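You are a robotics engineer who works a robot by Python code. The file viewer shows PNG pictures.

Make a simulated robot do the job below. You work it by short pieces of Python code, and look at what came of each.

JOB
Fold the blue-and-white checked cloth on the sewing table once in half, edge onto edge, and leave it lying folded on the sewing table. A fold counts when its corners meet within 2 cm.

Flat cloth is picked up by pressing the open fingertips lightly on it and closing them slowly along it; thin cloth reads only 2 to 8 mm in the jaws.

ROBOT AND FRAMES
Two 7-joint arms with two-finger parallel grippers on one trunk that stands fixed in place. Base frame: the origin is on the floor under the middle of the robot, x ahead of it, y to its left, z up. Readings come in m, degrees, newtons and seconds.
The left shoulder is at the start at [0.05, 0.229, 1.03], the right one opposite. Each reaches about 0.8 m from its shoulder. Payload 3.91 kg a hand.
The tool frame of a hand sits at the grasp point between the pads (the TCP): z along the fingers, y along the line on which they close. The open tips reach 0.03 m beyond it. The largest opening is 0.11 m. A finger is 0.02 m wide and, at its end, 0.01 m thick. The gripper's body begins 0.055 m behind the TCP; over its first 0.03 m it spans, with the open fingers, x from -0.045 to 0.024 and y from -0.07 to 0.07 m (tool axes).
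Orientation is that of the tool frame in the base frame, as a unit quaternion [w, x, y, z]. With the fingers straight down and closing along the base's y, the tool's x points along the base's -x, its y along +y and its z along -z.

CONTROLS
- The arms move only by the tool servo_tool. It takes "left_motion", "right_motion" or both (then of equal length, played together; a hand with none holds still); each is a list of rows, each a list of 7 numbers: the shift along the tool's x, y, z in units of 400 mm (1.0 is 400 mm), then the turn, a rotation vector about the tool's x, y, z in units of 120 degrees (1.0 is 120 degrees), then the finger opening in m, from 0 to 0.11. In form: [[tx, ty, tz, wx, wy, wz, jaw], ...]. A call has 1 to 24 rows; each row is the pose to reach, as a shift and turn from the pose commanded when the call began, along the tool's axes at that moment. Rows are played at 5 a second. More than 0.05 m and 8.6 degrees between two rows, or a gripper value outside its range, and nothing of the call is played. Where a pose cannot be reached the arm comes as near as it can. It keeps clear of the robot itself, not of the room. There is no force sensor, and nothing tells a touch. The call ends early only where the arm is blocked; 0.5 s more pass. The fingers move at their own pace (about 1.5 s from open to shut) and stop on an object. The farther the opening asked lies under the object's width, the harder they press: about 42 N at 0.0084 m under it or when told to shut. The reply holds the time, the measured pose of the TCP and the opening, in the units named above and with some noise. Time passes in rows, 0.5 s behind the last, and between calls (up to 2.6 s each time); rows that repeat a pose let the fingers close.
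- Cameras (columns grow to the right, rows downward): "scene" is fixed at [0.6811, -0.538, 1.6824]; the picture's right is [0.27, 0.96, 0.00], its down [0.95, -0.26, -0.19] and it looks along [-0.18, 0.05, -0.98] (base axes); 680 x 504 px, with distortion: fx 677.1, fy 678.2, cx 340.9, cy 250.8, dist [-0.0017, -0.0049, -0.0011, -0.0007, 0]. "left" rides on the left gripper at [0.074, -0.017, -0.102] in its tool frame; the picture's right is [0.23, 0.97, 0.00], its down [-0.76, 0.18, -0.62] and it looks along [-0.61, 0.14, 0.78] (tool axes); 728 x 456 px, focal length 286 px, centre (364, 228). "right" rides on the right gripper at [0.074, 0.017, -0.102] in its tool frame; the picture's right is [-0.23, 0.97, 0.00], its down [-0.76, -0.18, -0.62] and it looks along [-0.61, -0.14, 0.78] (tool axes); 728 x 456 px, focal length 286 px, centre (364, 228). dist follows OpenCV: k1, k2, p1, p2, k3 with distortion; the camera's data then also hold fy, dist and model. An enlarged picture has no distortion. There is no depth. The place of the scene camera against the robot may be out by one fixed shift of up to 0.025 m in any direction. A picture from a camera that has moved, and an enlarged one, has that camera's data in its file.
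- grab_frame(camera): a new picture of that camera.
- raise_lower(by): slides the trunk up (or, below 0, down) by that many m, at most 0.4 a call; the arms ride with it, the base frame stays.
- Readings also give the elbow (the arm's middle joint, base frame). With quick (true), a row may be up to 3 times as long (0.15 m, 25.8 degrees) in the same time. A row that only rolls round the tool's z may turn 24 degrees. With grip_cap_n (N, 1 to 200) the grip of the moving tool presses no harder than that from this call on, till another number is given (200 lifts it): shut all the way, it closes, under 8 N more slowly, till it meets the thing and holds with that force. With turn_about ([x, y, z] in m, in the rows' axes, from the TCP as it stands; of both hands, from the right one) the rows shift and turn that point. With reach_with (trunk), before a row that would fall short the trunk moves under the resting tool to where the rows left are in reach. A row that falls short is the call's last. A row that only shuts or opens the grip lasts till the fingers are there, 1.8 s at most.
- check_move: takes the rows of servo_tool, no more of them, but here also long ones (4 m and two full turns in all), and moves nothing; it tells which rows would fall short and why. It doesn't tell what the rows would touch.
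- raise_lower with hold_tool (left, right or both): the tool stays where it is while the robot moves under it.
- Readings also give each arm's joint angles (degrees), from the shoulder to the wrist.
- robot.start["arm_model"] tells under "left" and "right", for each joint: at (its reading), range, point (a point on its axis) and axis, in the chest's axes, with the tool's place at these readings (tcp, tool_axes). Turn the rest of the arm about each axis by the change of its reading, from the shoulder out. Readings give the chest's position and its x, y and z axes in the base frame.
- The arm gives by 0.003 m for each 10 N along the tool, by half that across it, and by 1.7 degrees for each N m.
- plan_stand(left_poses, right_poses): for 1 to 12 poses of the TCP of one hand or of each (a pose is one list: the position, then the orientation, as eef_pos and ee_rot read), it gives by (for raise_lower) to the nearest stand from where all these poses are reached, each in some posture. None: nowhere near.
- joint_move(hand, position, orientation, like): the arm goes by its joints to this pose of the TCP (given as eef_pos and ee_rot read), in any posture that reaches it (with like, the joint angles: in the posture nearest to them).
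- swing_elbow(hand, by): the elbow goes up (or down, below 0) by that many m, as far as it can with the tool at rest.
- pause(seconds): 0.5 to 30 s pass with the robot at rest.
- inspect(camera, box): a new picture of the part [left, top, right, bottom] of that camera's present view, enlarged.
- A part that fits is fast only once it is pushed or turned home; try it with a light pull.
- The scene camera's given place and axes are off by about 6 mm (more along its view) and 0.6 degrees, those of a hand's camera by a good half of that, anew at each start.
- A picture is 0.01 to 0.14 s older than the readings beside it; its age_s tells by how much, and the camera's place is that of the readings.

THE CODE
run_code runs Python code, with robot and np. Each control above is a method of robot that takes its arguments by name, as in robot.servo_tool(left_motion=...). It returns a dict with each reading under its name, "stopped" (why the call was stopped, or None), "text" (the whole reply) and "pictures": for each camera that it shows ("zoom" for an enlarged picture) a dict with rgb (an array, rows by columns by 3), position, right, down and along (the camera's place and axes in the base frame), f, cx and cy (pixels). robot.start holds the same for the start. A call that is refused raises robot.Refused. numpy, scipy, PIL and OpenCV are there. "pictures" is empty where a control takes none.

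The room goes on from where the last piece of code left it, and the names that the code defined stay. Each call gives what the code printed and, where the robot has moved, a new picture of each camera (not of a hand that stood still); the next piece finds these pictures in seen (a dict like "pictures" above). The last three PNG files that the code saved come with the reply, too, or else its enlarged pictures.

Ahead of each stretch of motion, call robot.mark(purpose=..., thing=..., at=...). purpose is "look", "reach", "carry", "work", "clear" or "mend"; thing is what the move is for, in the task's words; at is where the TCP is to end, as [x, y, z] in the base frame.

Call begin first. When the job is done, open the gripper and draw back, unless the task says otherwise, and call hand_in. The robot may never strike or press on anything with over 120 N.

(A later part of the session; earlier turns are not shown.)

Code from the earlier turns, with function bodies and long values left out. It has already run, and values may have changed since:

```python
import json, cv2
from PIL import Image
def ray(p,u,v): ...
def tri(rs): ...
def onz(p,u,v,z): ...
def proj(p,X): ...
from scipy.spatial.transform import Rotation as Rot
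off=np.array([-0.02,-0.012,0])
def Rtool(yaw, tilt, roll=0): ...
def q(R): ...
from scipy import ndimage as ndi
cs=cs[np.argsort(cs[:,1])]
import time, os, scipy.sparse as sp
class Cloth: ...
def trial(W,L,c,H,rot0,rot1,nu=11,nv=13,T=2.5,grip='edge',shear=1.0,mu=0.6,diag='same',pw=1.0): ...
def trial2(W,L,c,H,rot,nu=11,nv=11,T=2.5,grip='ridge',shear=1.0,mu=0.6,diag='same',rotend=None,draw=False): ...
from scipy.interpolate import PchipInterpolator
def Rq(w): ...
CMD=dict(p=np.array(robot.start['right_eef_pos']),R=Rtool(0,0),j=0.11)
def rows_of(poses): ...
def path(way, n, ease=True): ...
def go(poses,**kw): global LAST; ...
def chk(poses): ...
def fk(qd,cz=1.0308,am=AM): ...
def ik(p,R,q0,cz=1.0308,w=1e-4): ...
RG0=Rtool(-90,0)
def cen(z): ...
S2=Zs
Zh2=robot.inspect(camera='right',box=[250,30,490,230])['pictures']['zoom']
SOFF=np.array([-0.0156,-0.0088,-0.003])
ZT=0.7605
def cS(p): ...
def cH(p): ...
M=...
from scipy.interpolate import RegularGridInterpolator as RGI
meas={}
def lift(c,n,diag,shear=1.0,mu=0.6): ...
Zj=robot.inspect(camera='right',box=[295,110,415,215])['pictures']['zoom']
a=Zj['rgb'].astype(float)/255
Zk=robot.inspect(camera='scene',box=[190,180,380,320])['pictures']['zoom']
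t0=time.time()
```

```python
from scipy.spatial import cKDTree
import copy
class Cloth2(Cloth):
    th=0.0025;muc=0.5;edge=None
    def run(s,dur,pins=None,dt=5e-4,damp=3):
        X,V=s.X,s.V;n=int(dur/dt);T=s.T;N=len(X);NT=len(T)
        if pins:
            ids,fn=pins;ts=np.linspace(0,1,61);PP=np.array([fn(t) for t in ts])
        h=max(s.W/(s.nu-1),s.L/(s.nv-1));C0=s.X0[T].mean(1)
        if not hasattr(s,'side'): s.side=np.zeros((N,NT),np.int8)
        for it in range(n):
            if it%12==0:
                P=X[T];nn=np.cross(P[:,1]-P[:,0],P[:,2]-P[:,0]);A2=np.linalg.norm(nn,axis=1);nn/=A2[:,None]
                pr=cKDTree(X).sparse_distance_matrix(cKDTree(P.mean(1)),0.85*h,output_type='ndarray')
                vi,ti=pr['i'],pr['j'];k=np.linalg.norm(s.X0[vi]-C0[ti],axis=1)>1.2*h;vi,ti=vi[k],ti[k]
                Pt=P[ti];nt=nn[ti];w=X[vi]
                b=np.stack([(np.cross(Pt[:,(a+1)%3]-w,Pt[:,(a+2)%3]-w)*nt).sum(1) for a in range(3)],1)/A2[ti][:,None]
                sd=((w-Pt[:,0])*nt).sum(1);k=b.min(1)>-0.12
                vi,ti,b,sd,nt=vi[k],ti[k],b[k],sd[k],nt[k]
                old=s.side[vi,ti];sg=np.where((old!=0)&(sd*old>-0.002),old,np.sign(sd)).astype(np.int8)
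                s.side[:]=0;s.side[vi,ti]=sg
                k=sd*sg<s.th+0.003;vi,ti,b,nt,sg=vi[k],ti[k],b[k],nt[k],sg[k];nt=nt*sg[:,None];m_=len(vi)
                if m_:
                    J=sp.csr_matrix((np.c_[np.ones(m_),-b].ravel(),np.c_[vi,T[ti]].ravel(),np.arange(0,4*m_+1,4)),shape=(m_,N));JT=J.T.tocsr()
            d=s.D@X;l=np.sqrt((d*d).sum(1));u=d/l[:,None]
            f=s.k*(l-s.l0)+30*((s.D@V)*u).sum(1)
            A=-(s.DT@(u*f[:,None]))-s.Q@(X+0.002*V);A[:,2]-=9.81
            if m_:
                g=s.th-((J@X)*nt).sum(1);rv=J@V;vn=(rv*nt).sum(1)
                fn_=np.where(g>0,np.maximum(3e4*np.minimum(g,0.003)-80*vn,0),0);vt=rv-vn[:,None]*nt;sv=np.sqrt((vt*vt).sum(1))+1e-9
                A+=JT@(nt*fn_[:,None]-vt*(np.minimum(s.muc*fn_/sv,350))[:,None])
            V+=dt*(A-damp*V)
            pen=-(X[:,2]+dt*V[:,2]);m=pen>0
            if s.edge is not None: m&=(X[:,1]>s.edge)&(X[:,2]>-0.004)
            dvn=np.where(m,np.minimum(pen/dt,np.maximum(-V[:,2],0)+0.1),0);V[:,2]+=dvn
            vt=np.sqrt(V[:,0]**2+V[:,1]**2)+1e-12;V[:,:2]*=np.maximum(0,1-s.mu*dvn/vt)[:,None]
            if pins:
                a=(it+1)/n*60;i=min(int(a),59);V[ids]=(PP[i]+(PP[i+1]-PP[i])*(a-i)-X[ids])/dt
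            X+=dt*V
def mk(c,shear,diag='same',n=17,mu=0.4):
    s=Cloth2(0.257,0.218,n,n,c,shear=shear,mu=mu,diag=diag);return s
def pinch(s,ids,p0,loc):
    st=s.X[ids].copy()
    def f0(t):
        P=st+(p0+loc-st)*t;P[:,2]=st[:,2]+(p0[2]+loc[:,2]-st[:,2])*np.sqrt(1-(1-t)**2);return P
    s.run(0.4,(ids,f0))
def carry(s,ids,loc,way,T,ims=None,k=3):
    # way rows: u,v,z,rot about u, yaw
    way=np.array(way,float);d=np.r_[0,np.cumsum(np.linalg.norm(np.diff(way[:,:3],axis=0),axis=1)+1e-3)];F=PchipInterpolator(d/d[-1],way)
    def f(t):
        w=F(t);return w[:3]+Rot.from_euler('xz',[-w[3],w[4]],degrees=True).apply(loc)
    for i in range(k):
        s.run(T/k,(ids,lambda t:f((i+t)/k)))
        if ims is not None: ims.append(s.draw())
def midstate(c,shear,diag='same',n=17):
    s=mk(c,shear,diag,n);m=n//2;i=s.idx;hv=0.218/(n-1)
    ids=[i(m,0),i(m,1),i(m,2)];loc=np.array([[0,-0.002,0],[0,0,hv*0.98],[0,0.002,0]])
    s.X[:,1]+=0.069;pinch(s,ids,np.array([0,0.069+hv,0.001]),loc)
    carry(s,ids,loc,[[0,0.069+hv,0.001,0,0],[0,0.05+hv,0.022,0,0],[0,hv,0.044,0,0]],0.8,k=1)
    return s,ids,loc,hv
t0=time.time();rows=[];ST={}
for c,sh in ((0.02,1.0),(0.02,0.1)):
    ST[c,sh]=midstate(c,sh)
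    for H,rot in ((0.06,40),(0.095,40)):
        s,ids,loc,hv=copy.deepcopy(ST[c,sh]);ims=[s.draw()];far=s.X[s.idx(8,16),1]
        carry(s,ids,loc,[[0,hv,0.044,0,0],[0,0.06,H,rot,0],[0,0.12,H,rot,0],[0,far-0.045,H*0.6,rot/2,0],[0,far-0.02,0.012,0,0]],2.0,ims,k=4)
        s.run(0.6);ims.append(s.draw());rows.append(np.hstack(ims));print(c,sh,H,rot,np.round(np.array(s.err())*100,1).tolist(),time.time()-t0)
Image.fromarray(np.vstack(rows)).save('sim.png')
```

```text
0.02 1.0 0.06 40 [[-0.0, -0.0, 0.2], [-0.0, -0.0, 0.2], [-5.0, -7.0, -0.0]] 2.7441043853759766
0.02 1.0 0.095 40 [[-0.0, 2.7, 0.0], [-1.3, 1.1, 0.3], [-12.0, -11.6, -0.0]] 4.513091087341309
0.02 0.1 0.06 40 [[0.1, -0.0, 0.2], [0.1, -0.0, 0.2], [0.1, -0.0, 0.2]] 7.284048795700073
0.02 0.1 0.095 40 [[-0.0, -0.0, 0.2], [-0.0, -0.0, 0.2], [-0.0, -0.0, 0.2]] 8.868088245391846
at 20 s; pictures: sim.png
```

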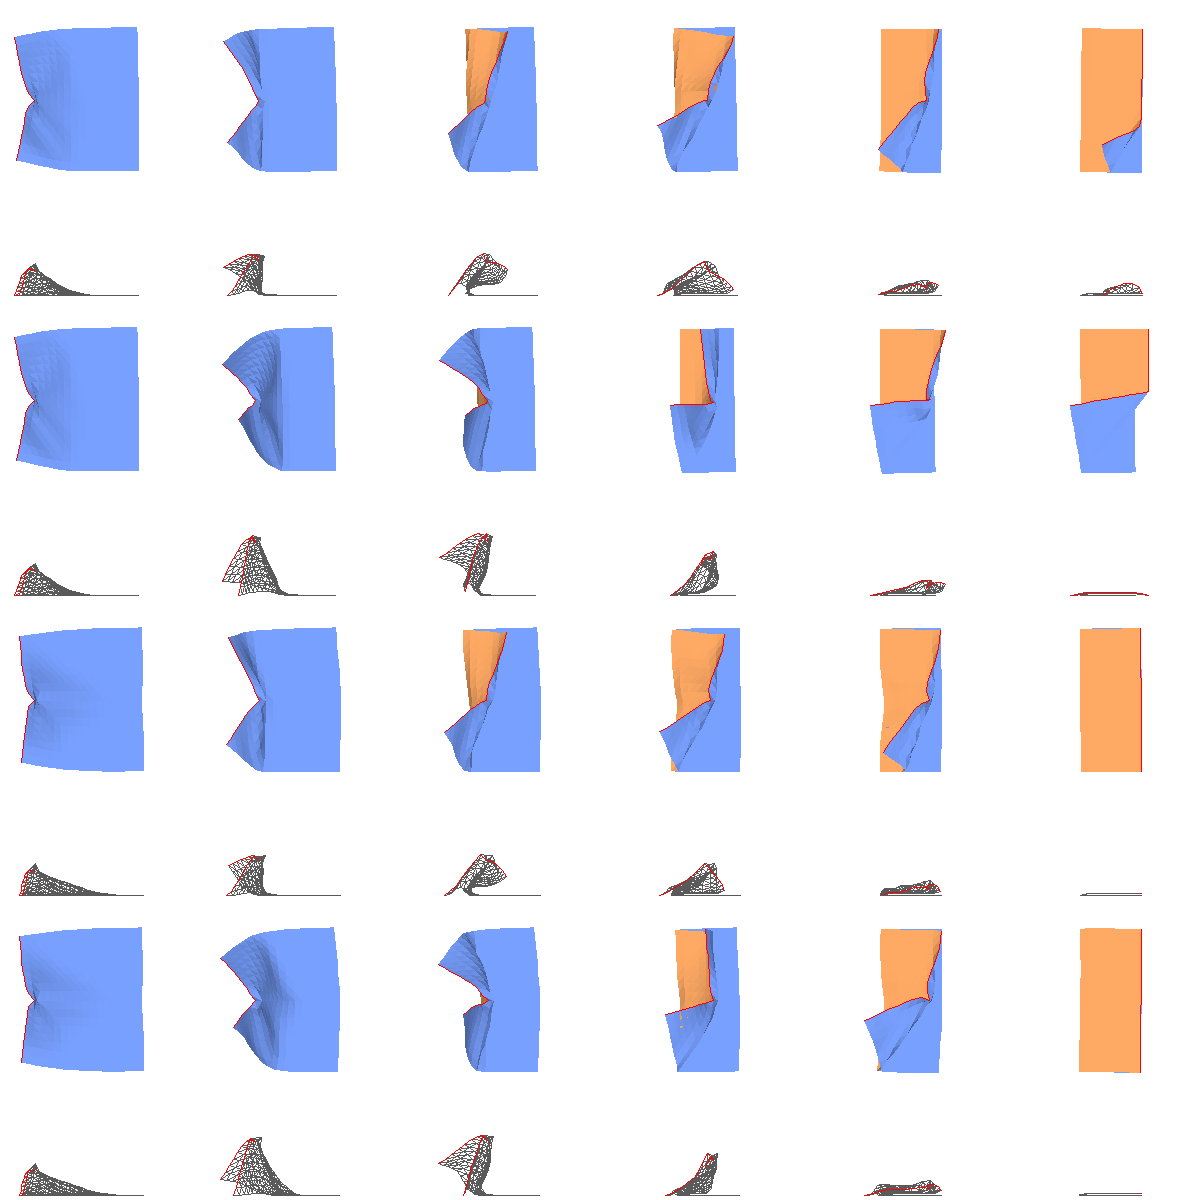

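```python
# flat positions of the 49 checks, index [i (near->far), j (left->right)]
F0=np.zeros((7,7,2));c_=cs[np.argsort(-cs[:,1])][:,:2]-off[:2]+SOFF[:2]
for j in range(7):
    g=c_[7*j:7*j+7];F0[:,j]=g[np.argsort(g[:,0])]
def blobs(Z,lo,hi):
    im=Z['rgb'].astype(float)
    white=(im[...,2]>70)&(im[...,0]>im[...,2]+5)&(im[...,2]/(im[...,0]+1)>0.62)
    lab,n=ndi.label(ndi.binary_opening(white,iterations=1));o=[]
    for i in range(1,n+1):
        vv,uu=np.nonzero(lab==i)
        if lo<len(uu)<hi:o.append((uu.mean(),vv.mean(),len(uu)))
    return np.array(o)
B2=blobs(S2,330,1100)
def pred(s,flip,org):
    n=s.nu;Dm=(s.X-s.X0).reshape(n,s.nv,3);G=RGI((np.linspace(0,8,n),np.linspace(0,8,s.nv)),Dm);o=np.zeros((7,7,3))
    for i in range(7):
        for j in range(7):
            d=G([(7-j) if flip else (j+1),i+1])[0]
            o[i,j]=[F0[i,j,0]+d[1]+org,F0[i,j,1]+(d[0] if flip else -d[0]),ZT+d[2]]
    return o
s=ST[0.02,1.0][0];P=pred(s,False,0);org=0.5322-P[3,3,0];P=pred(s,False,org)
OB={};vis=S2['rgb'].copy()
for i in range(7):
    for j in range(7):
        uv=proj(cS(S2),P[i,j]);k=np.argmin(np.linalg.norm(B2[:,:2]-uv,axis=1))
        if np.linalg.norm(B2[k,:2]-uv)<16 and (i,j) not in ((0,2),(0,3),(0,4),(1,3),(1,2),(1,4)):
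            OB[i,j]=B2[k,:2];cv2.line(vis,tuple(int(x) for x in uv),tuple(int(x) for x in B2[k,:2]),(255,0,0),2)
Image.fromarray(vis).save('fit.png')
def score(s):
    best=None
    for flip in (False,True):
        P=pred(s,flip,0);P[...,0]+=0.5322-P[3,3,0]
        e=np.array([proj(cS(S2),P[k])-v for k,v in OB.items()])*0.92/S2['f'];e-=e.mean(0)
        ez=np.array([P[k[0]-1,k[1]-1,2]-ZT-v[2] for k,v in meas.items()])
        r=(round(1000*np.sqrt((e**2).sum(1).mean()),1),round(1000*np.sqrt((ez**2).mean()),1),flip)
        if best is None or r[0]*2+r[1]<best[0]*2+best[1]:best=r
    return best
t0=time.time()
for diag in ('same','alt'):
  for sh in (1.0,0.2,0.05):
    o=[]
    for c in (0.012,0.016,0.02,0.024):
        st=midstate(c,sh,diag);s,ids,loc,hv=st;e=s.X[ids].copy();s.run(0.3,(ids,lambda t:e));ST[c,sh,diag]=st;o.append((c,)+tuple(map(float,score(s))))
    print(diag,sh,o)
print(time.time()-t0)
```

```text
same 1.0 [(0.012, 4.8, 8.0, 0.0), (0.016, 3.1, 6.7, 0.0), (0.02, 6.0, 8.8, 0.0), (0.024, 5.7, 8.5, 0.0)]
same 0.2 [(0.012, 3.9, 9.1, 0.0), (0.016, 3.5, 8.1, 0.0), (0.02, 4.4, 7.2, 0.0), (0.024, 5.0, 7.5, 0.0)]
same 0.05 [(0.012, 4.6, 10.7, 0.0), (0.016, 4.9, 9.9, 0.0), (0.02, 5.3, 9.2, 0.0), (0.024, 5.6, 8.9, 0.0)]
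alt 1.0 [(0.012, 6.3, 8.3, 0.0), (0.016, 4.5, 5.9, 0.0), (0.02, 4.8, 5.0, 0.0), (0.024, 6.7, 8.4, 0.0)]
alt 0.2 [(0.012, 5.4, 9.2, 0.0), (0.016, 4.7, 7.0, 0.0), (0.02, 5.5, 6.0, 0.0), (0.024, 6.1, 6.3, 0.0)]
alt 0.05 [(0.012, 5.5, 10.0, 0.0), (0.016, 5.7, 9.1, 0.0), (0.02, 6.0, 8.2, 0.0), (0.024, 6.2, 7.6, 0.0)]
20.010324001312256
at 20 s; pictures: fit.png
```

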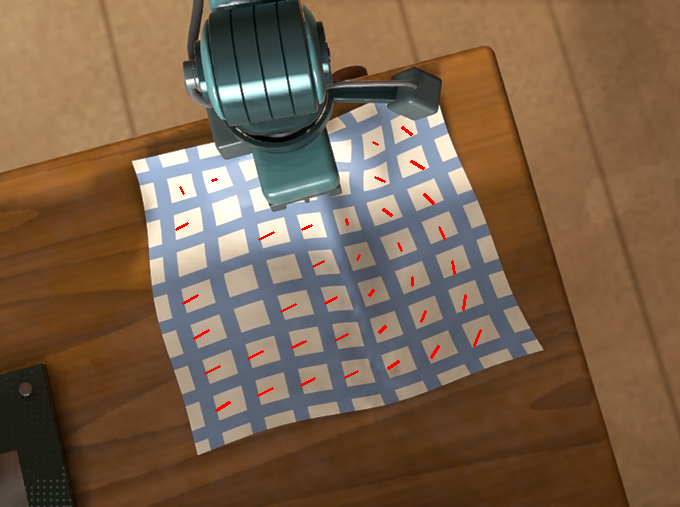

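```python
def corner_pinch(s,side):
    n=s.nu;iu=0 if side<0 else n-1;du=1 if side<0 else -1
    ids=[s.idx(iu,0),s.idx(iu+du,1)] 
    return ids
def corner_move(s,side,H,ims=None,T=1.8,inw=0.0):
    n=s.nu;iu=0 if side<0 else n-1
    ids=[s.idx(iu,0)];loc=np.zeros((1,3));p0=s.X[ids[0]].copy();p1=s.X[s.idx(iu,s.nv-1)]+[0,0,0.008]
    way=[[*p0,0,0]]
    for a in (0.12,0.5,0.85):
        p=p0+(p1-p0)*a;p[2]=H*{0.12:0.65,0.5:1,0.85:0.6}[a];p[0]-=side*inw*np.sin(np.pi*a);way.append([*p,0,0])
    way.append([*p1,0,0])
    carry(s,ids,loc,way,T,ims,k=2);s.run(0.5)
    if ims is not None: ims.append(s.draw())
t0=time.time();rows=[]
for c,sh,diag,first in ((0.016,1.0,'same',1),(0.016,1.0,'same',-1),(0.016,1.0,'alt',1),(0.013,0.2,'same',-1)):
    s=mk(c,sh,diag);ims=[]
    corner_move(s,first,0.06,ims);print(s.X[s.idx(0 if first>0 else 16,0)]);corner_move(s,-first,0.06,ims)
    rows.append(np.hstack(ims));print(c,sh,diag,np.round(np.array(s.err())*100,1).tolist(),time.time()-t0)
Image.fromarray(np.vstack(rows)).save('sim.png')
```

```text
[-0.1254  0.1448  0.0006]
0.016 1.0 same [[0.1, -2.8, 0.2], [0.1, -2.7, 0.2], [0.1, -2.7, 0.2]] 2.9723939895629883
[0.115  0.1442 0.0024]
0.016 1.0 same [[-0.9, -3.5, 0.2], [-0.8, -2.9, 0.2], [-0.7, -2.6, 0.2]] 5.959134101867676
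[-0.1149  0.1436  0.0024]
0.016 1.0 alt [[1.3, -2.6, 0.2], [1.4, -4.0, 0.2], [1.4, -5.4, 0.2]] 8.47586703300476
[0.0341 0.0418 0.    ]
0.013 0.2 same [[-0.9, -2.9, -0.0], [-0.9, -2.0, 0.2], [-0.9, -0.7, 0.2]] 10.791253328323364
at 20 s; pictures: sim.png
```

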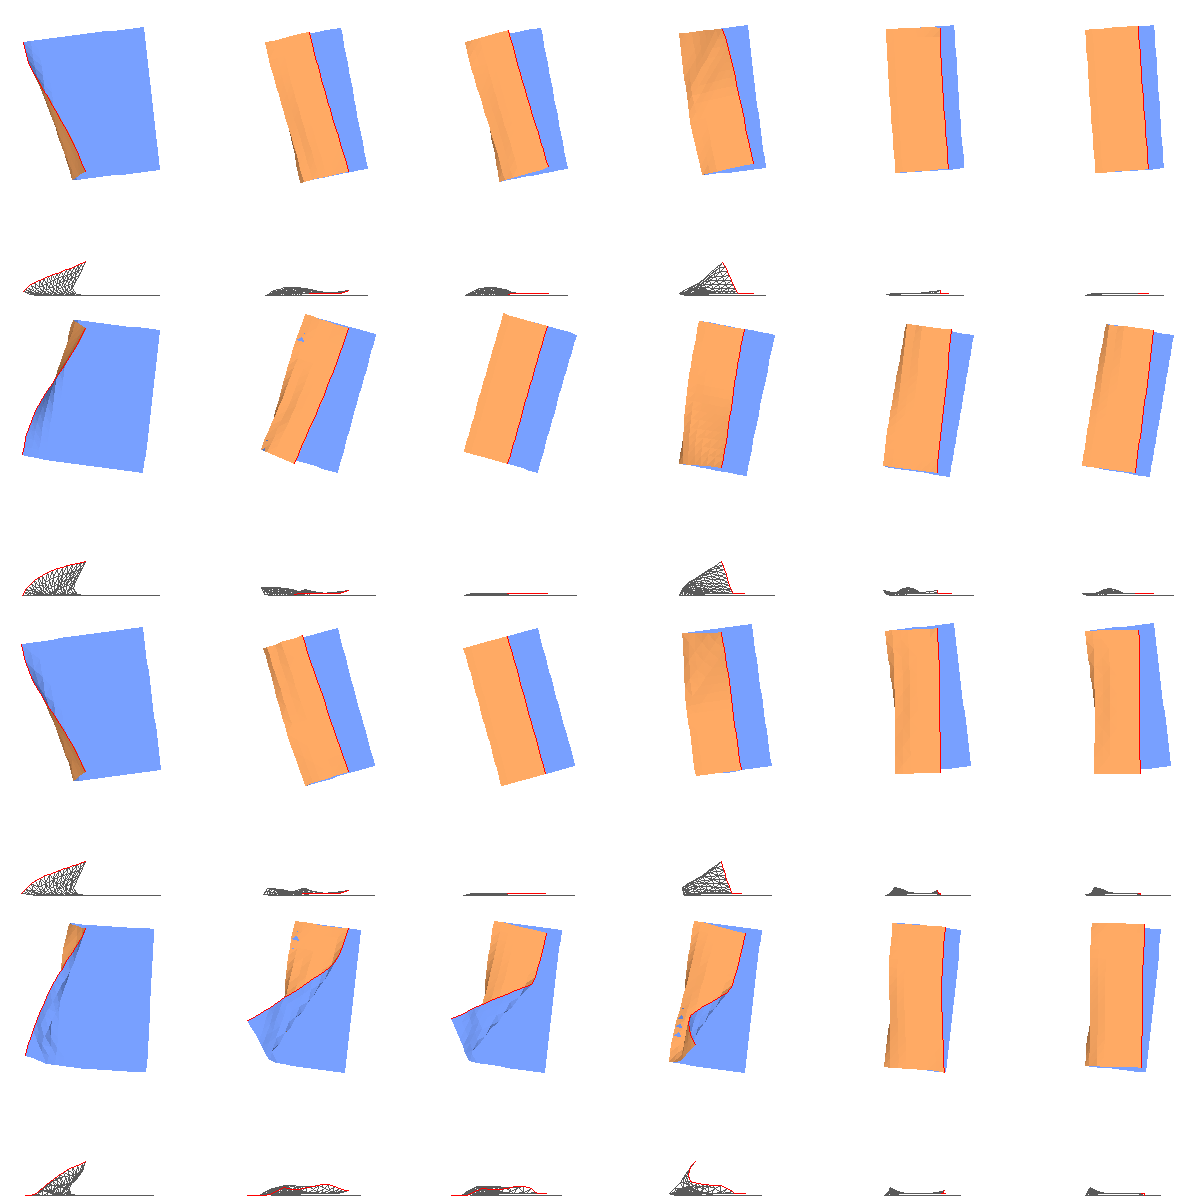

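```python
import multiprocessing as mp
ENS=[(0.013,1.0,'same'),(0.016,1.0,'same'),(0.02,1.0,'same'),(0.016,0.2,'same'),(0.016,1.0,'alt'),(0.02,0.2,'alt')]
for k in ENS:
    if k not in ST: ST[k]=midstate(*k)
def ear(s):
    e=np.array(s.err())[:,:2];m=e[1].copy();m[0]*=0
    return [int(round(100*np.linalg.norm(e[i]-m))) for i in (0,2)]
def job(a):
    k,H,rot,T=a
    s,ids,loc,hv=copy.deepcopy(ST[k]);far=s.X[s.idx(8,16),1]
    carry(s,ids,loc,[[0,hv,0.044,0,0],[0,0.05,H,rot,0],[0,0.12,H,rot,0],[0,far-0.045,max(H*0.6,0.03),rot/2,0],[0,far-0.015,0.015,0,0]],T,k=1)
    e=s.X[ids].copy();s.run(0.2,(ids,lambda t:e));s.run(0.5)
    return ear(s)
t0=time.time()
for T in (0.5,1.5):
  for H in (0.035,0.06,0.11):
    for rot in (0,60):
        print(T,H,rot,[job((k,H,rot,T)) for k in ENS])
print(time.time()-t0)
```

```text
0.5 0.035 0 [[1, 9], [4, 5], [0, 10], [2, 6], [0, 0], [0, 0]]
0.5 0.035 60 [[4, 6], [5, 4], [0, 0], [2, 11], [0, 0], [0, 0]]
0.5 0.06 0 [[4, 11], [2, 9], [0, 0], [1, 16], [0, 0], [0, 0]]
0.5 0.06 60 [[0, 11], [3, 10], [0, 0], [0, 10], [0, 0], [5, 5]]
0.5 0.11 0 [[8, 14], [16, 11], [2, 18], [17, 13], [10, 10], [14, 14]]
0.5 0.11 60 [[3, 12], [2, 14], [1, 10], [2, 3], [13, 13], [1, 1]]
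1.5 0.035 0 [[1, 11], [1, 1], [0, 7], [0, 12], [0, 0], [0, 0]]
1.5 0.035 60 [[4, 12], [0, 1], [0, 0], [0, 0], [0, 0], [0, 0]]
1.5 0.06 0 [[2, 14], [0, 15], [0, 0], [0, 15], [0, 0], [0, 0]]
1.5 0.06 60 [[5, 10], [4, 8], [0, 8], [0, 10], [2, 2], [0, 0]]
1.5 0.11 0 [[10, 13], [2, 13], [6, 17], [3, 15], [14, 14], [16, 16]]
1.5 0.11 60 [[1, 8], [5, 15], [2, 15], [2, 16], [3, 4], [17, 17]]
98.19393420219421
at 20 s; pictures: none, as the robot has not moved
```

```python
def rotmax(x,side=0.0):
    dy=0.336-0.22*np.sin(np.radians(side))
    return np.degrees(np.arcsin(np.clip((0.05+np.sqrt(0.598**2-dy**2)-x)/(0.22*np.cos(np.radians(side))),-1,0.7)))
ENS=[(0.013,1.0,'same'),(0.016,1.0,'same'),(0.019,1.0,'same'),(0.016,0.3,'same'),(0.014,1.0,'alt'),(0.016,1.0,'same',15),(0.017,1.0,'same',19)]
for k in ENS:
    if k not in ST: ST[k]=midstate(*k)
def job2(k,zs,side,T=2.0,ims=None):
    s,ids,loc,hv=copy.deepcopy(ST[k]);n=s.nu
    way=[[0,hv,0.044,0,0]]+[[0,hv+dx,z,rotmax(0.455+dx,side),0] for dx,z in zip((0.015,0.045,0.08,0.12),zs)]
    carry(s,ids,loc,way,T*0.7,ims,k=3)
    far=s.X[s.idx(n//2,n-1),1]
    carry(s,ids,loc,[way[-1],[0,far-0.04,zs[-1],rotmax(0.455+far-0.04-hv,side),0],[0,far-0.01,0.015,rotmax(0.455+far-0.01-hv,side),0]],T*0.4,ims,k=1)
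    s.run(0.5)
    if ims is not None: ims.append(s.draw())
    return ear(s)
t0=time.time()
for side in (0,30):
  for zs in ((0.025,0.02,0.02,0.02),(0.035,0.03,0.03,0.03),(0.045,0.045,0.04,0.035),(0.03,0.025,0.04,0.06),(0.02,0.03,0.05,0.05)):
    print(side,zs,[job2(k,zs,side) for k in ENS])
print(time.time()-t0)
```

```text
0 (0.025, 0.02, 0.02, 0.02) [[1, 14], [3, 3], [0, 0], [6, 17], [10, 6], [1, 2], [0, 0]]
0 (0.035, 0.03, 0.03, 0.03) [[2, 6], [1, 1], [0, 0], [1, 13], [3, 4], [0, 5], [0, 1]]
0 (0.045, 0.045, 0.04, 0.035) [[4, 10], [1, 1], [0, 0], [0, 5], [2, 2], [0, 5], [0, 0]]
0 (0.03, 0.025, 0.04, 0.06) [[2, 13], [1, 10], [0, 3], [1, 15], [1, 1], [0, 3], [0, 9]]
0 (0.02, 0.03, 0.05, 0.05) [[3, 6], [3, 10], [0, 0], [1, 8], [10, 10], [2, 13], [1, 5]]
30 (0.025, 0.02, 0.02, 0.02) [[2, 13], [5, 1], [0, 0], [0, 10], [6, 4], [5, 11], [0, 1]]
30 (0.035, 0.03, 0.03, 0.03) [[2, 3], [5, 2], [0, 0], [3, 15], [2, 2], [1, 3], [0, 0]]
30 (0.045, 0.045, 0.04, 0.035) [[1, 6], [2, 6], [0, 8], [0, 10], [7, 3], [2, 11], [0, 0]]
30 (0.03, 0.025, 0.04, 0.06) [[3, 15], [1, 4], [0, 3], [2, 15], [3, 5], [3, 13], [3, 15]]
30 (0.02, 0.03, 0.05, 0.05) [[1, 9], [0, 13], [0, 0], [0, 11], [8, 9], [0, 0], [0, 0]]
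157.03673315048218
at 20 s; pictures: none, as the robot has not moved
```

```python
def tip(x,y,h,th=0,side=0,yaw=0,j=0.0):
    R=Rot.from_euler('y',th,degrees=True)*Rot.from_euler('x',-side,degrees=True)*Rot.from_euler('z',yaw,degrees=True)*RG0
    return (np.array([x,y,ZT+h])-R.apply([0,0,0.03]),R,j)
print(tip(0.5,-0.565,0.04,10,20)[1].apply([0,0,1]))
ps=path([tip(0.475,-0.565,0.044,16),tip(0.515,-0.565,0.041,8)],7)
c=chk(ps)
if 'every row' in c['text']:
    robot.mark(purpose='work',thing='blue-and-white checked cloth',at=[0.519,-0.565,0.831])
    r=go(ps)
    S3=robot.inspect(camera='scene',box=[160,150,460,420])['pictures']['zoom']
```

```text
[-0.1632 -0.342  -0.9254]
every row is in reach
t 21.5 stopped None pos [0.5199, -0.5668, 0.8306] err [ 0.0007 -0.0018 -0.0006] rot err [-0.24 -0.13  0.1 ] jaw 0.0017
  joints [78.0, 46.9, -54.6, 30.6, 59.8, -103.2, 69.0] elbow [0.2698, -0.4429, 0.9989] chest [0.0003, 0.0001, 1.0333]
at 22 s; pictures: scene, right, 097_zoom.png
```

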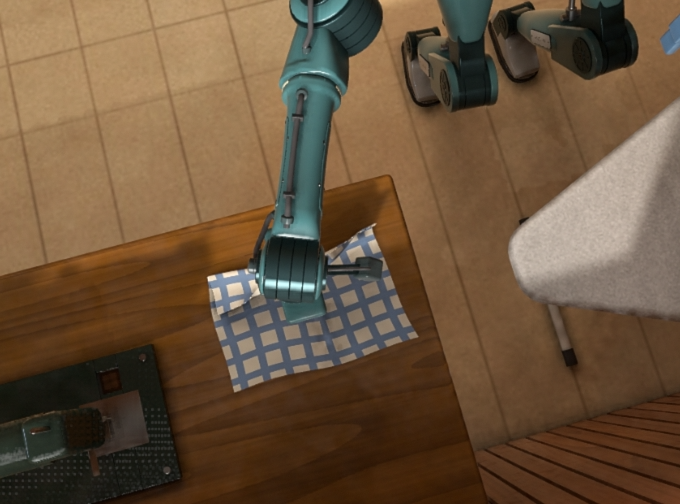

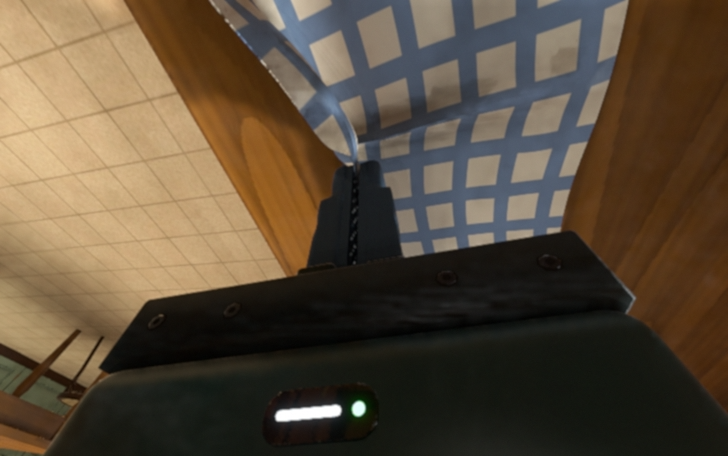

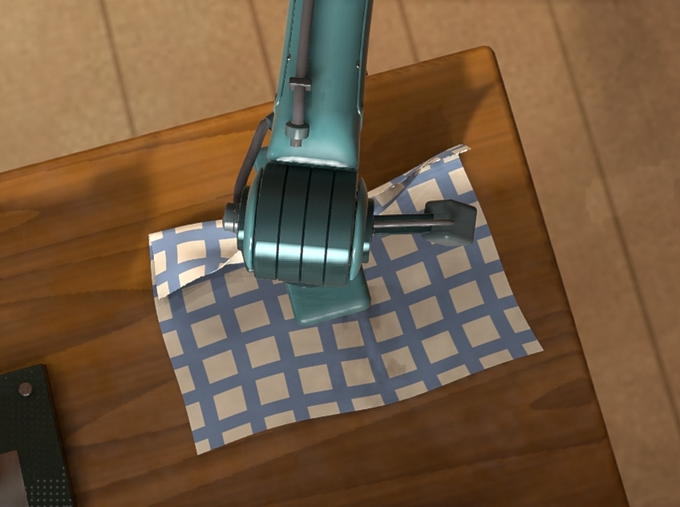

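```python
H3=seen['right']
Za=robot.inspect(camera='scene',box=[310,205,410,280])['pictures']['zoom']
Zb=robot.inspect(camera='right',box=[180,0,440,200])['pictures']['zoom']
Zc=robot.inspect(camera='left',box=[0,0,160,200])['pictures']['zoom']
```

```text
at 22 s; pictures: 099_zoom.png, 100_zoom.png, 101_zoom.png
```

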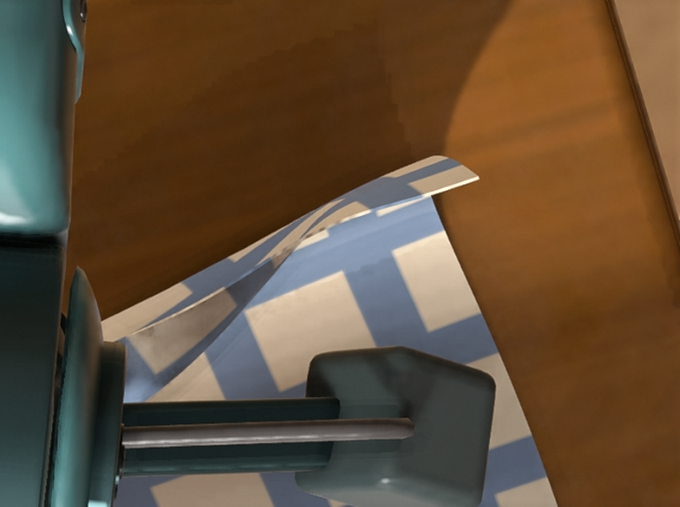

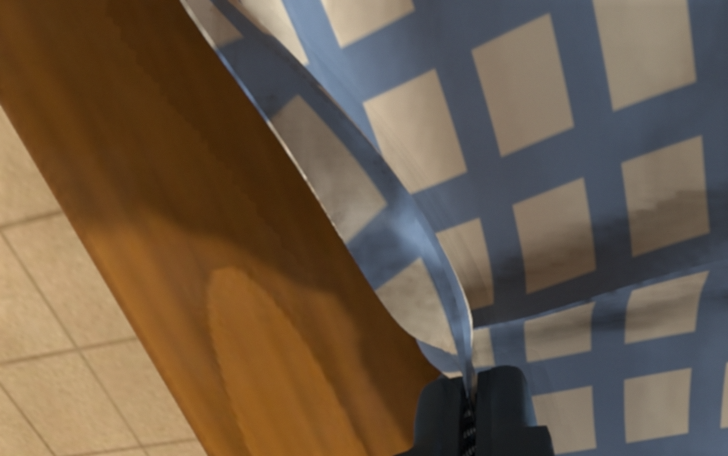

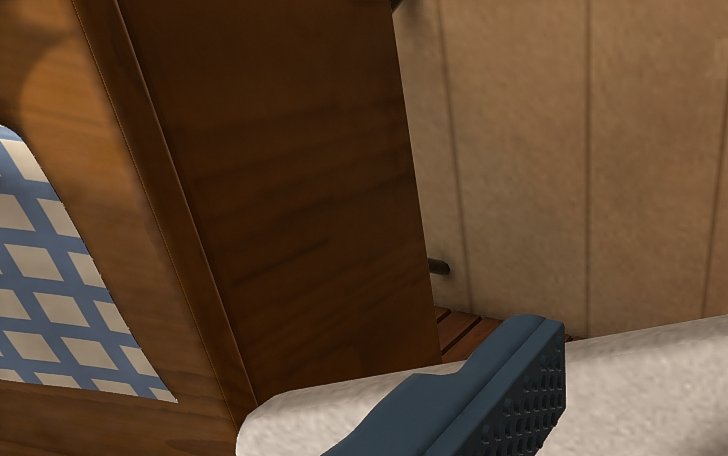

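```python
ps=path([tip(0.57,-0.563,0.037,-2,5,-8)],6)
c=chk(ps)
if 'every row' in c['text']:
    robot.mark(purpose='work',thing='blue-and-white checked cloth',at=[float(x) for x in ps[-1][0]])
    r=go(ps)
    S4=robot.inspect(camera='scene',box=[160,190,460,420])['pictures']['zoom']
```

```text
every row is in reach
t 23.6 stopped None pos [0.5675, -0.5596, 0.8264] err [-0.0015  0.0008 -0.001 ] rot err [-0.1   0.    0.05] jaw 0.0017
  joints [78.2, 43.2, -53.0, 28.6, 56.3, -92.0, 79.0] elbow [0.2848, -0.4274, 0.9956] chest [0.0004, 0.0002, 1.0333]
at 24 s; pictures: scene, right, 104_zoom.png
```

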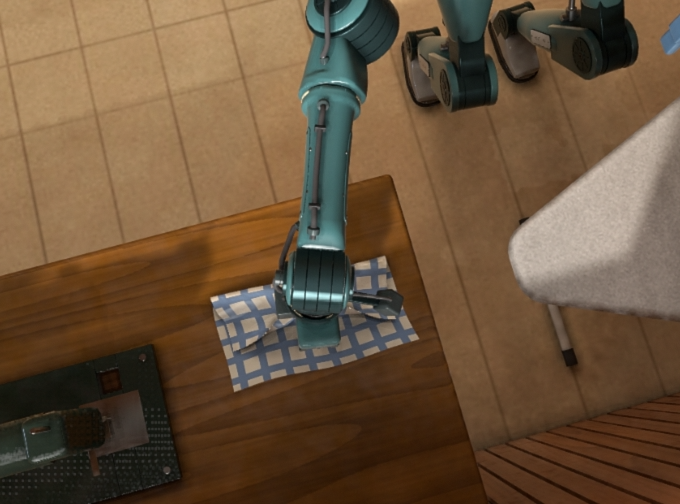

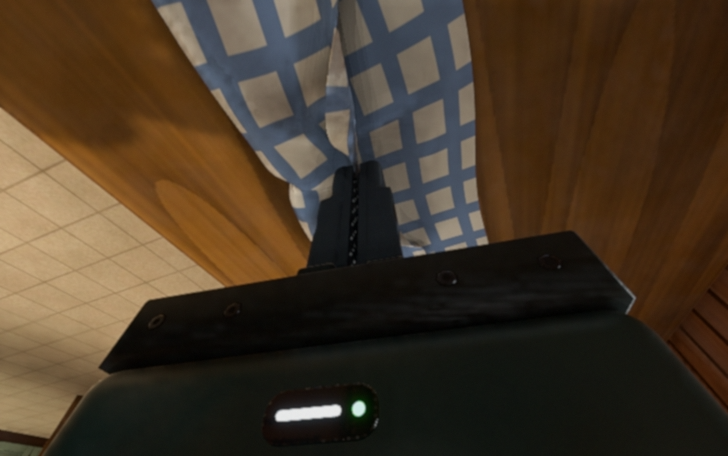

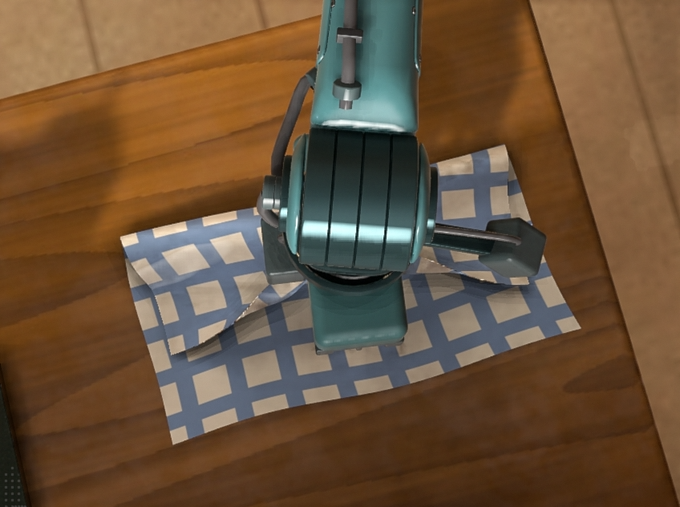

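```python
H4=seen['right']
for n,uv in dict(D=(170,355),C=(172,444),A=(528,285),B=(580,328),farmid=(378,391),F1=(121,237),F2=(505,145)).items(): print(n,onz(cS(S4),*uv,ZT+(0.004 if n in 'AD' else 0)))
Za=robot.inspect(camera='scene',box=[200,280,300,400])['pictures']['zoom']
Zb=robot.inspect(camera='scene',box=[335,245,435,355])['pictures']['zoom']
Zc=robot.inspect(camera='left',box=[0,70,120,200])['pictures']['zoom']
```

```text
D [ 0.5868 -0.675   0.7645]
C [ 0.6384 -0.6869  0.7605]
A [ 0.6039 -0.4536  0.7645]
B [ 0.6373 -0.4299  0.7605]
farmid [ 0.6411 -0.559   0.7605]
F1 [ 0.5081 -0.6877  0.7605]
F2 [ 0.5157 -0.4425  0.7605]
at 24 s; pictures: 106_zoom.png, 107_zoom.png, 108_zoom.png
```

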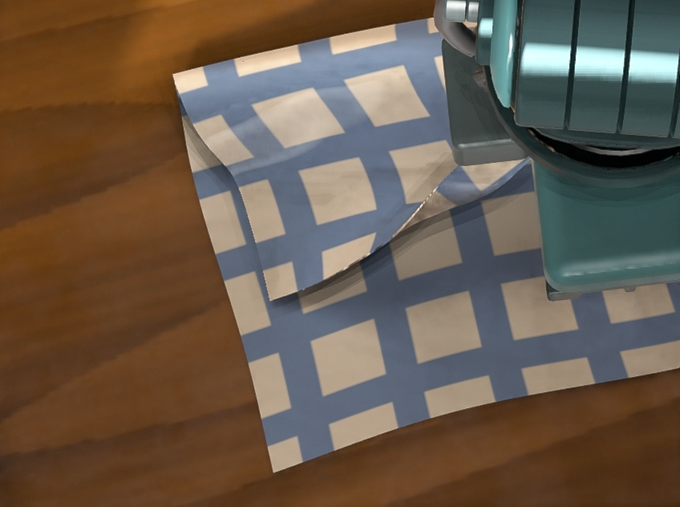

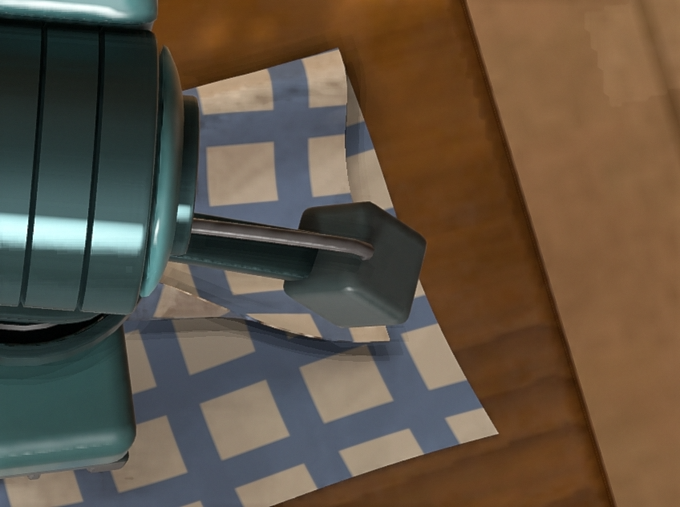

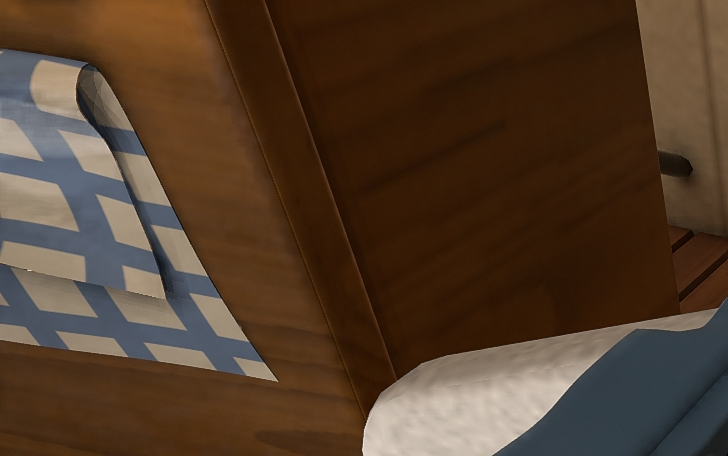

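```python
ps=path([tip(0.602,-0.559,0.016,-8,10,2)],6)
c=chk(ps+[tip(0.625,-0.558,0.012,-13,12,2)])
if 'every row' in c['text']:
    robot.mark(purpose='work',thing='blue-and-white checked cloth',at=[float(x) for x in ps[-1][0]])
    r=go(ps)
    S5=robot.inspect(camera='scene',box=[180,230,450,420])['pictures']['zoom']
    Zc=robot.inspect(camera='left',box=[0,70,120,200])['pictures']['zoom']
```

```text
every row is in reach
t 25.2 stopped None pos [0.5974, -0.5531, 0.8067] err [-0.0005  0.0007  0.0009] rot err [ 0.07  0.16 -0.17] jaw 0.0017
  joints [75.5, 41.6, -53.7, 30.2, 54.2, -83.2, 73.4] elbow [0.2894, -0.4225, 0.9817] chest [0.0003, 0.0001, 1.0333]
at 25 s; pictures: scene, right, 111_zoom.png, 112_zoom.png
```

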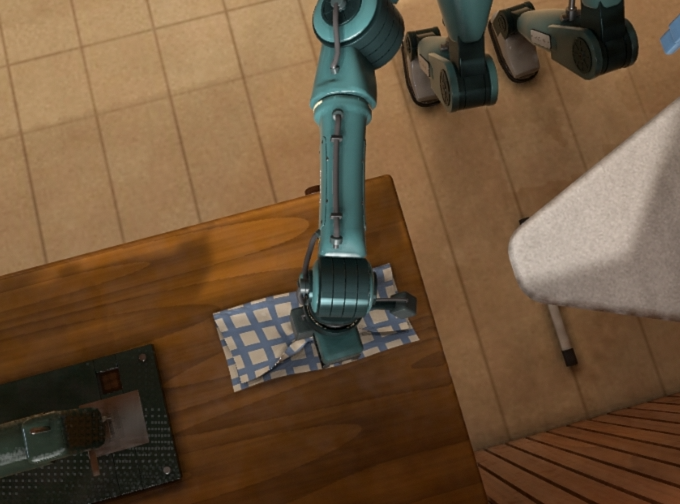

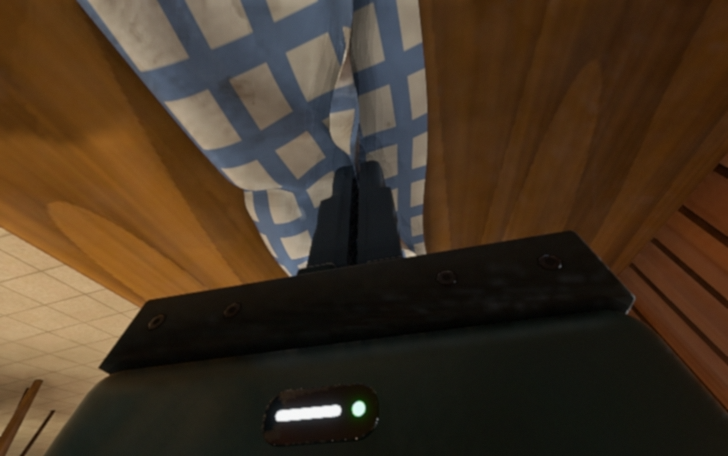

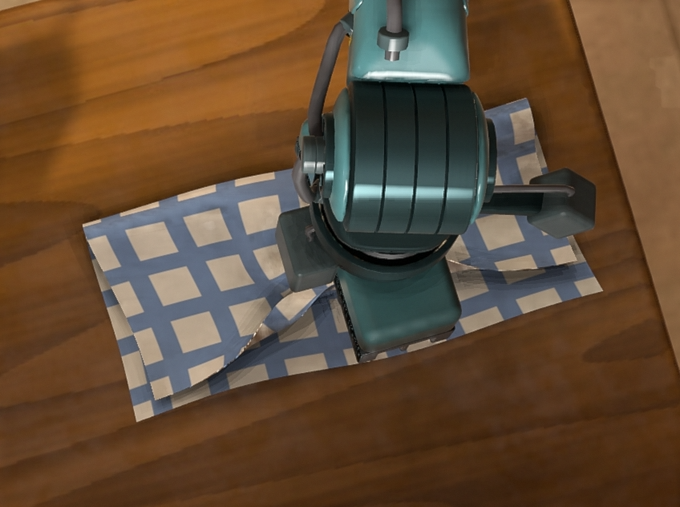

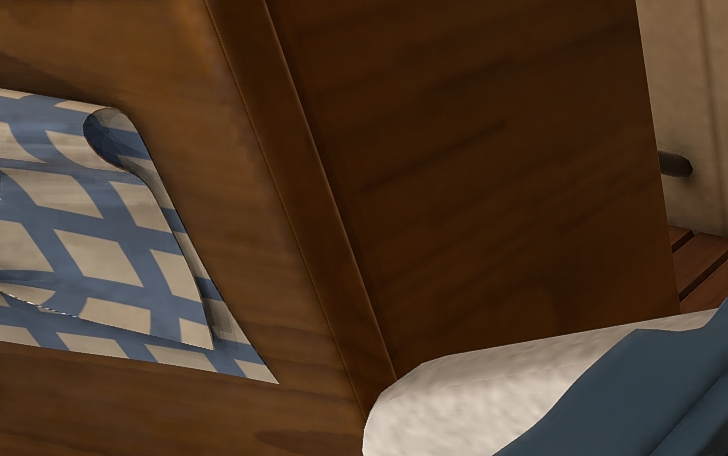

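```python
H5=seen['right']
for n,uv in dict(D=(154,400),C=(136,421),A=(578,262),B=(602,291),F1=(82,224),F2=(526,97)).items(): print(n,onz(cS(S5),*uv,ZT+(0.004 if n in 'AD' else 0)))
print('left cam A,B',onz(Zc,213,349,ZT+0.005),onz(Zc,278,383,ZT),tri([ray(Zc,213,349),ray(cS(S5),578,262)]),tri([ray(Zc,278,383),ray(cS(S5),602,291)]))
Za=robot.inspect(camera='scene',box=[205,300,335,400])['pictures']['zoom']
Zb=robot.inspect(camera='right',box=[230,10,450,260])['pictures']['zoom']
```

```text
D [ 0.6308 -0.6744  0.7645]
C [ 0.6386 -0.6867  0.7605]
A [ 0.6207 -0.4384  0.7645]
B [ 0.6387 -0.43    0.7605]
F1 [ 0.5297 -0.6901  0.7605]
F2 [ 0.5266 -0.4398  0.7605]
left cam A,B [ 0.6249 -0.451   0.7655] [ 0.6403 -0.4357  0.7605] (array([ 0.6196, -0.4407,  0.7745]), [0.001920318763703207, 0.001920318763703385]) (array([ 0.638 , -0.4312,  0.7646]), [0.001119833491501518, 0.001119833491501665])
at 25 s; pictures: 114_zoom.png, 115_zoom.png
```

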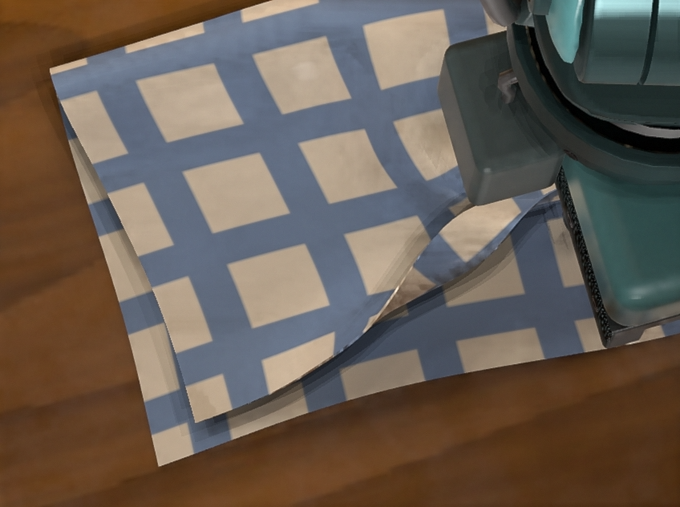

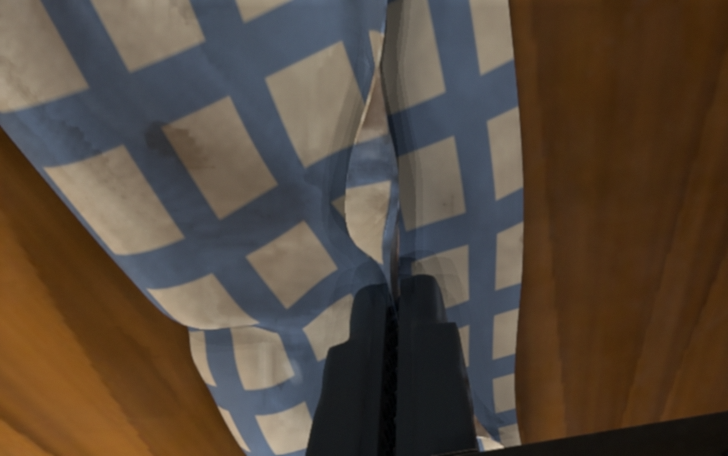

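```python
ps=path([tip(0.615,-0.5585,0.011,-11,11,-3)],4)
c=chk(ps)
if 'every row' in c['text']:
    robot.mark(purpose='work',thing='blue-and-white checked cloth',at=[float(x) for x in ps[-1][0]])
    r=go(ps)
    S6=robot.inspect(camera='scene',box=[180,230,450,420])['pictures']['zoom']
    Zc=robot.inspect(camera='left',box=[0,70,120,200])['pictures']['zoom']
```

```text
every row is in reach
t 26.6 stopped None pos [0.6107, -0.5519, 0.8008] err [0.0013 0.0009 0.0004] rot err [ 0.05  0.27 -0.13] jaw 0.0017
  joints [75.1, 40.1, -53.1, 28.5, 53.0, -79.3, 78.7] elbow [0.2904, -0.4144, 0.978] chest [0.0004, 0.0002, 1.0333]
at 27 s; pictures: scene, right, 118_zoom.png, 119_zoom.png
```

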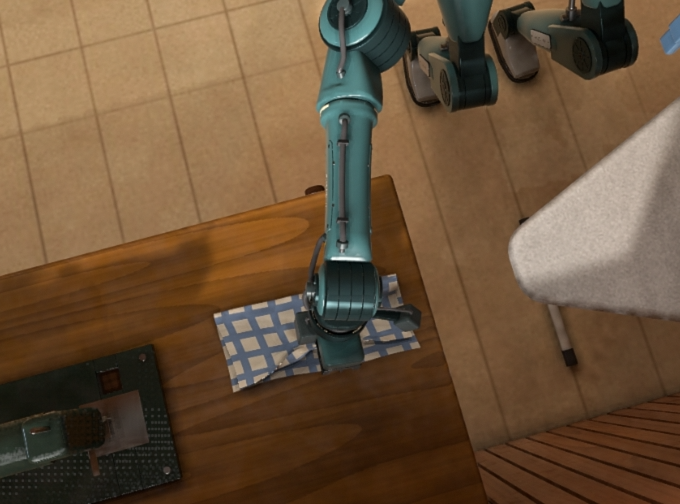

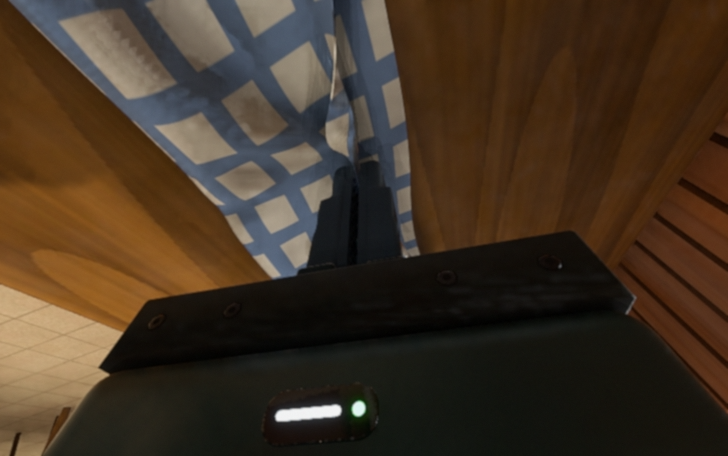

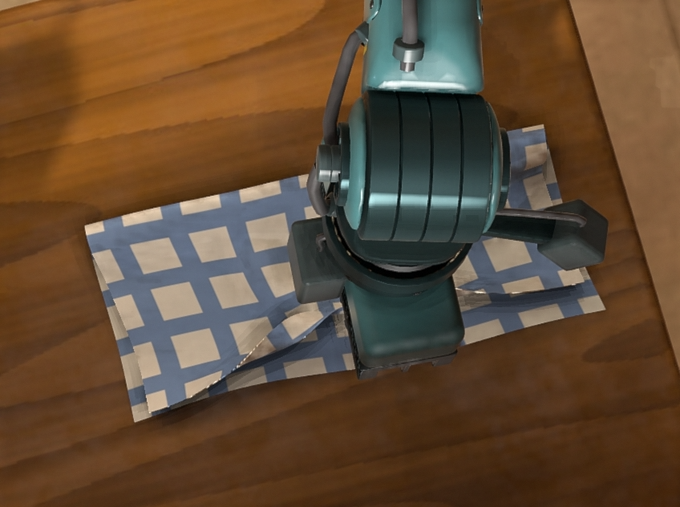

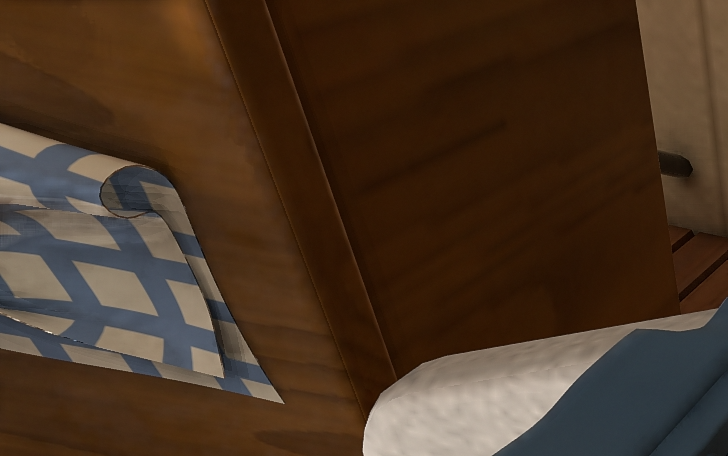

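```python
ps=[tip(0.617,-0.5585,0.013,-11.5,11,-3,0.03),tip(0.622,-0.5585,0.014,-13,11.5,-3,0.035),tip(0.628,-0.5585,0.017,-15,12,-3,0.04),tip(0.632,-0.5585,0.026,-16,12,-3,0.045),tip(0.630,-0.558,0.046,-16,12,-3,0.05)]
sv=dict(CMD);CMD.update(p=ps[-1][0],R=ps[-1][1],j=ps[-1][2])
p2=path([tip(0.59,-0.55,0.085,-9,7,-2,0.06),tip(0.45,-0.52,0.115,0,0,0,0.08)],8,ease=False);CMD.update(sv)
ps+=p2
c=chk(ps)
if 'every row' in c['text']:
    robot.mark(purpose='clear',thing='blue-and-white checked cloth',at=[float(x) for x in ps[-1][0]])
    r=go(ps)
    S7=robot.inspect(camera='scene',box=[190,240,450,420])['pictures']['zoom']
    Zc=robot.inspect(camera='left',box=[0,70,120,200])['pictures']['zoom']
```

```text
every row is in reach
t 29.8 stopped None pos [0.4494, -0.5203, 0.9043] err [-0.0006 -0.0003 -0.0012] rot err [-0.08 -0.08 -0.  ] jaw 0.0798
  joints [67.1, 70.6, -46.8, 79.1, 77.8, -109.3, 93.5] elbow [0.1639, -0.5154, 0.9988] chest [0.0004, 0.0001, 1.0328]
at 30 s; pictures: scene, right, 123_zoom.png, 124_zoom.png
```

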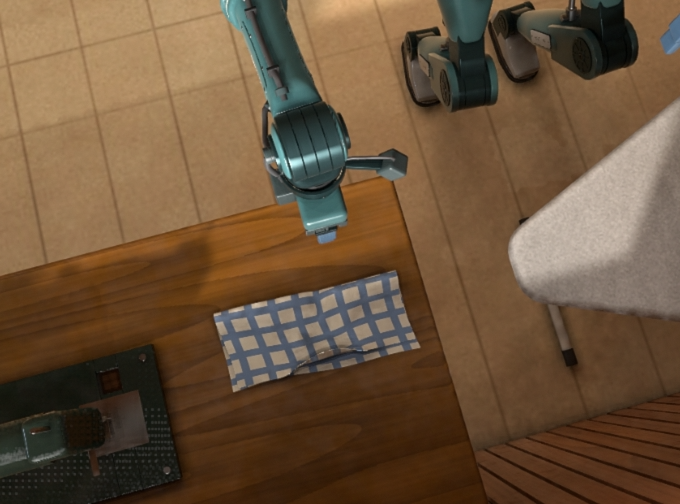

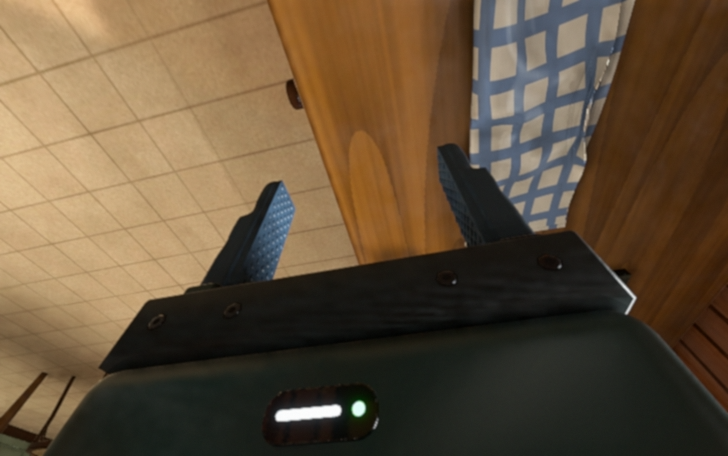

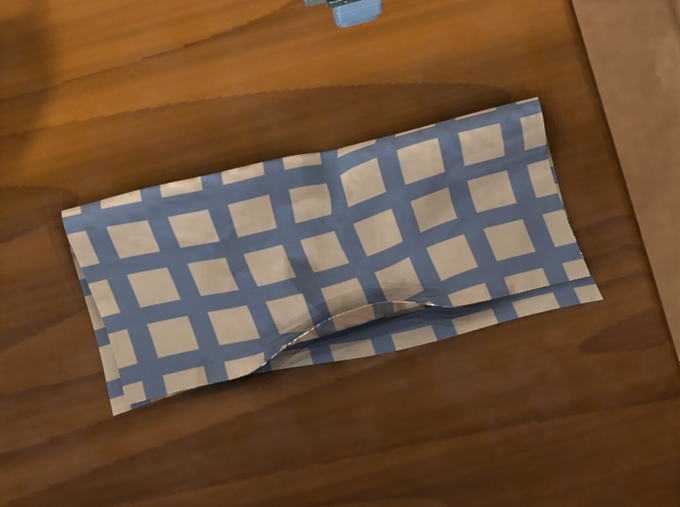

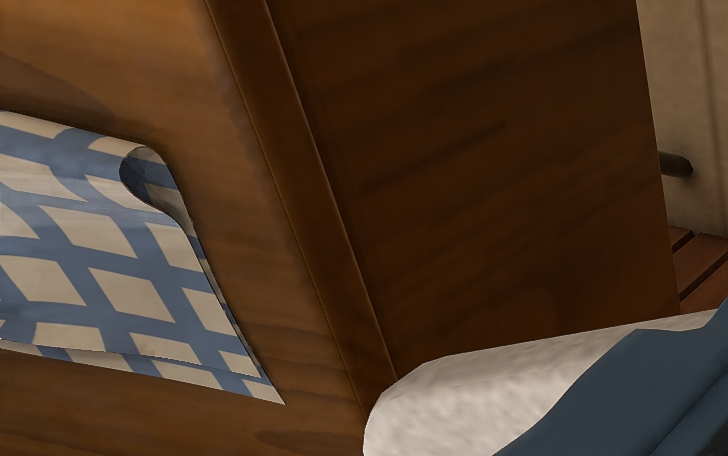

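```python
S8=robot.inspect(camera='scene',box=[190,240,450,420])['pictures']['zoom']
Za=robot.inspect(camera='scene',box=[205,345,295,410])['pictures']['zoom']
Zb=robot.inspect(camera='scene',box=[355,305,445,370])['pictures']['zoom']
Zc=robot.inspect(camera='left',box=[0,70,120,200])['pictures']['zoom']
Zd=robot.inspect(camera='right',box=[450,0,680,240])['pictures']['zoom']
Image.fromarray(np.hstack([Za['rgb'],Zb['rgb']])).save('corners.png')
Image.fromarray(S8['rgb']).save('all.png');Image.fromarray(np.hstack([Zc['rgb'],Zd['rgb']])).save('hands.png')
```

```text
at 30 s; pictures: corners.png, all.png, hands.png
```

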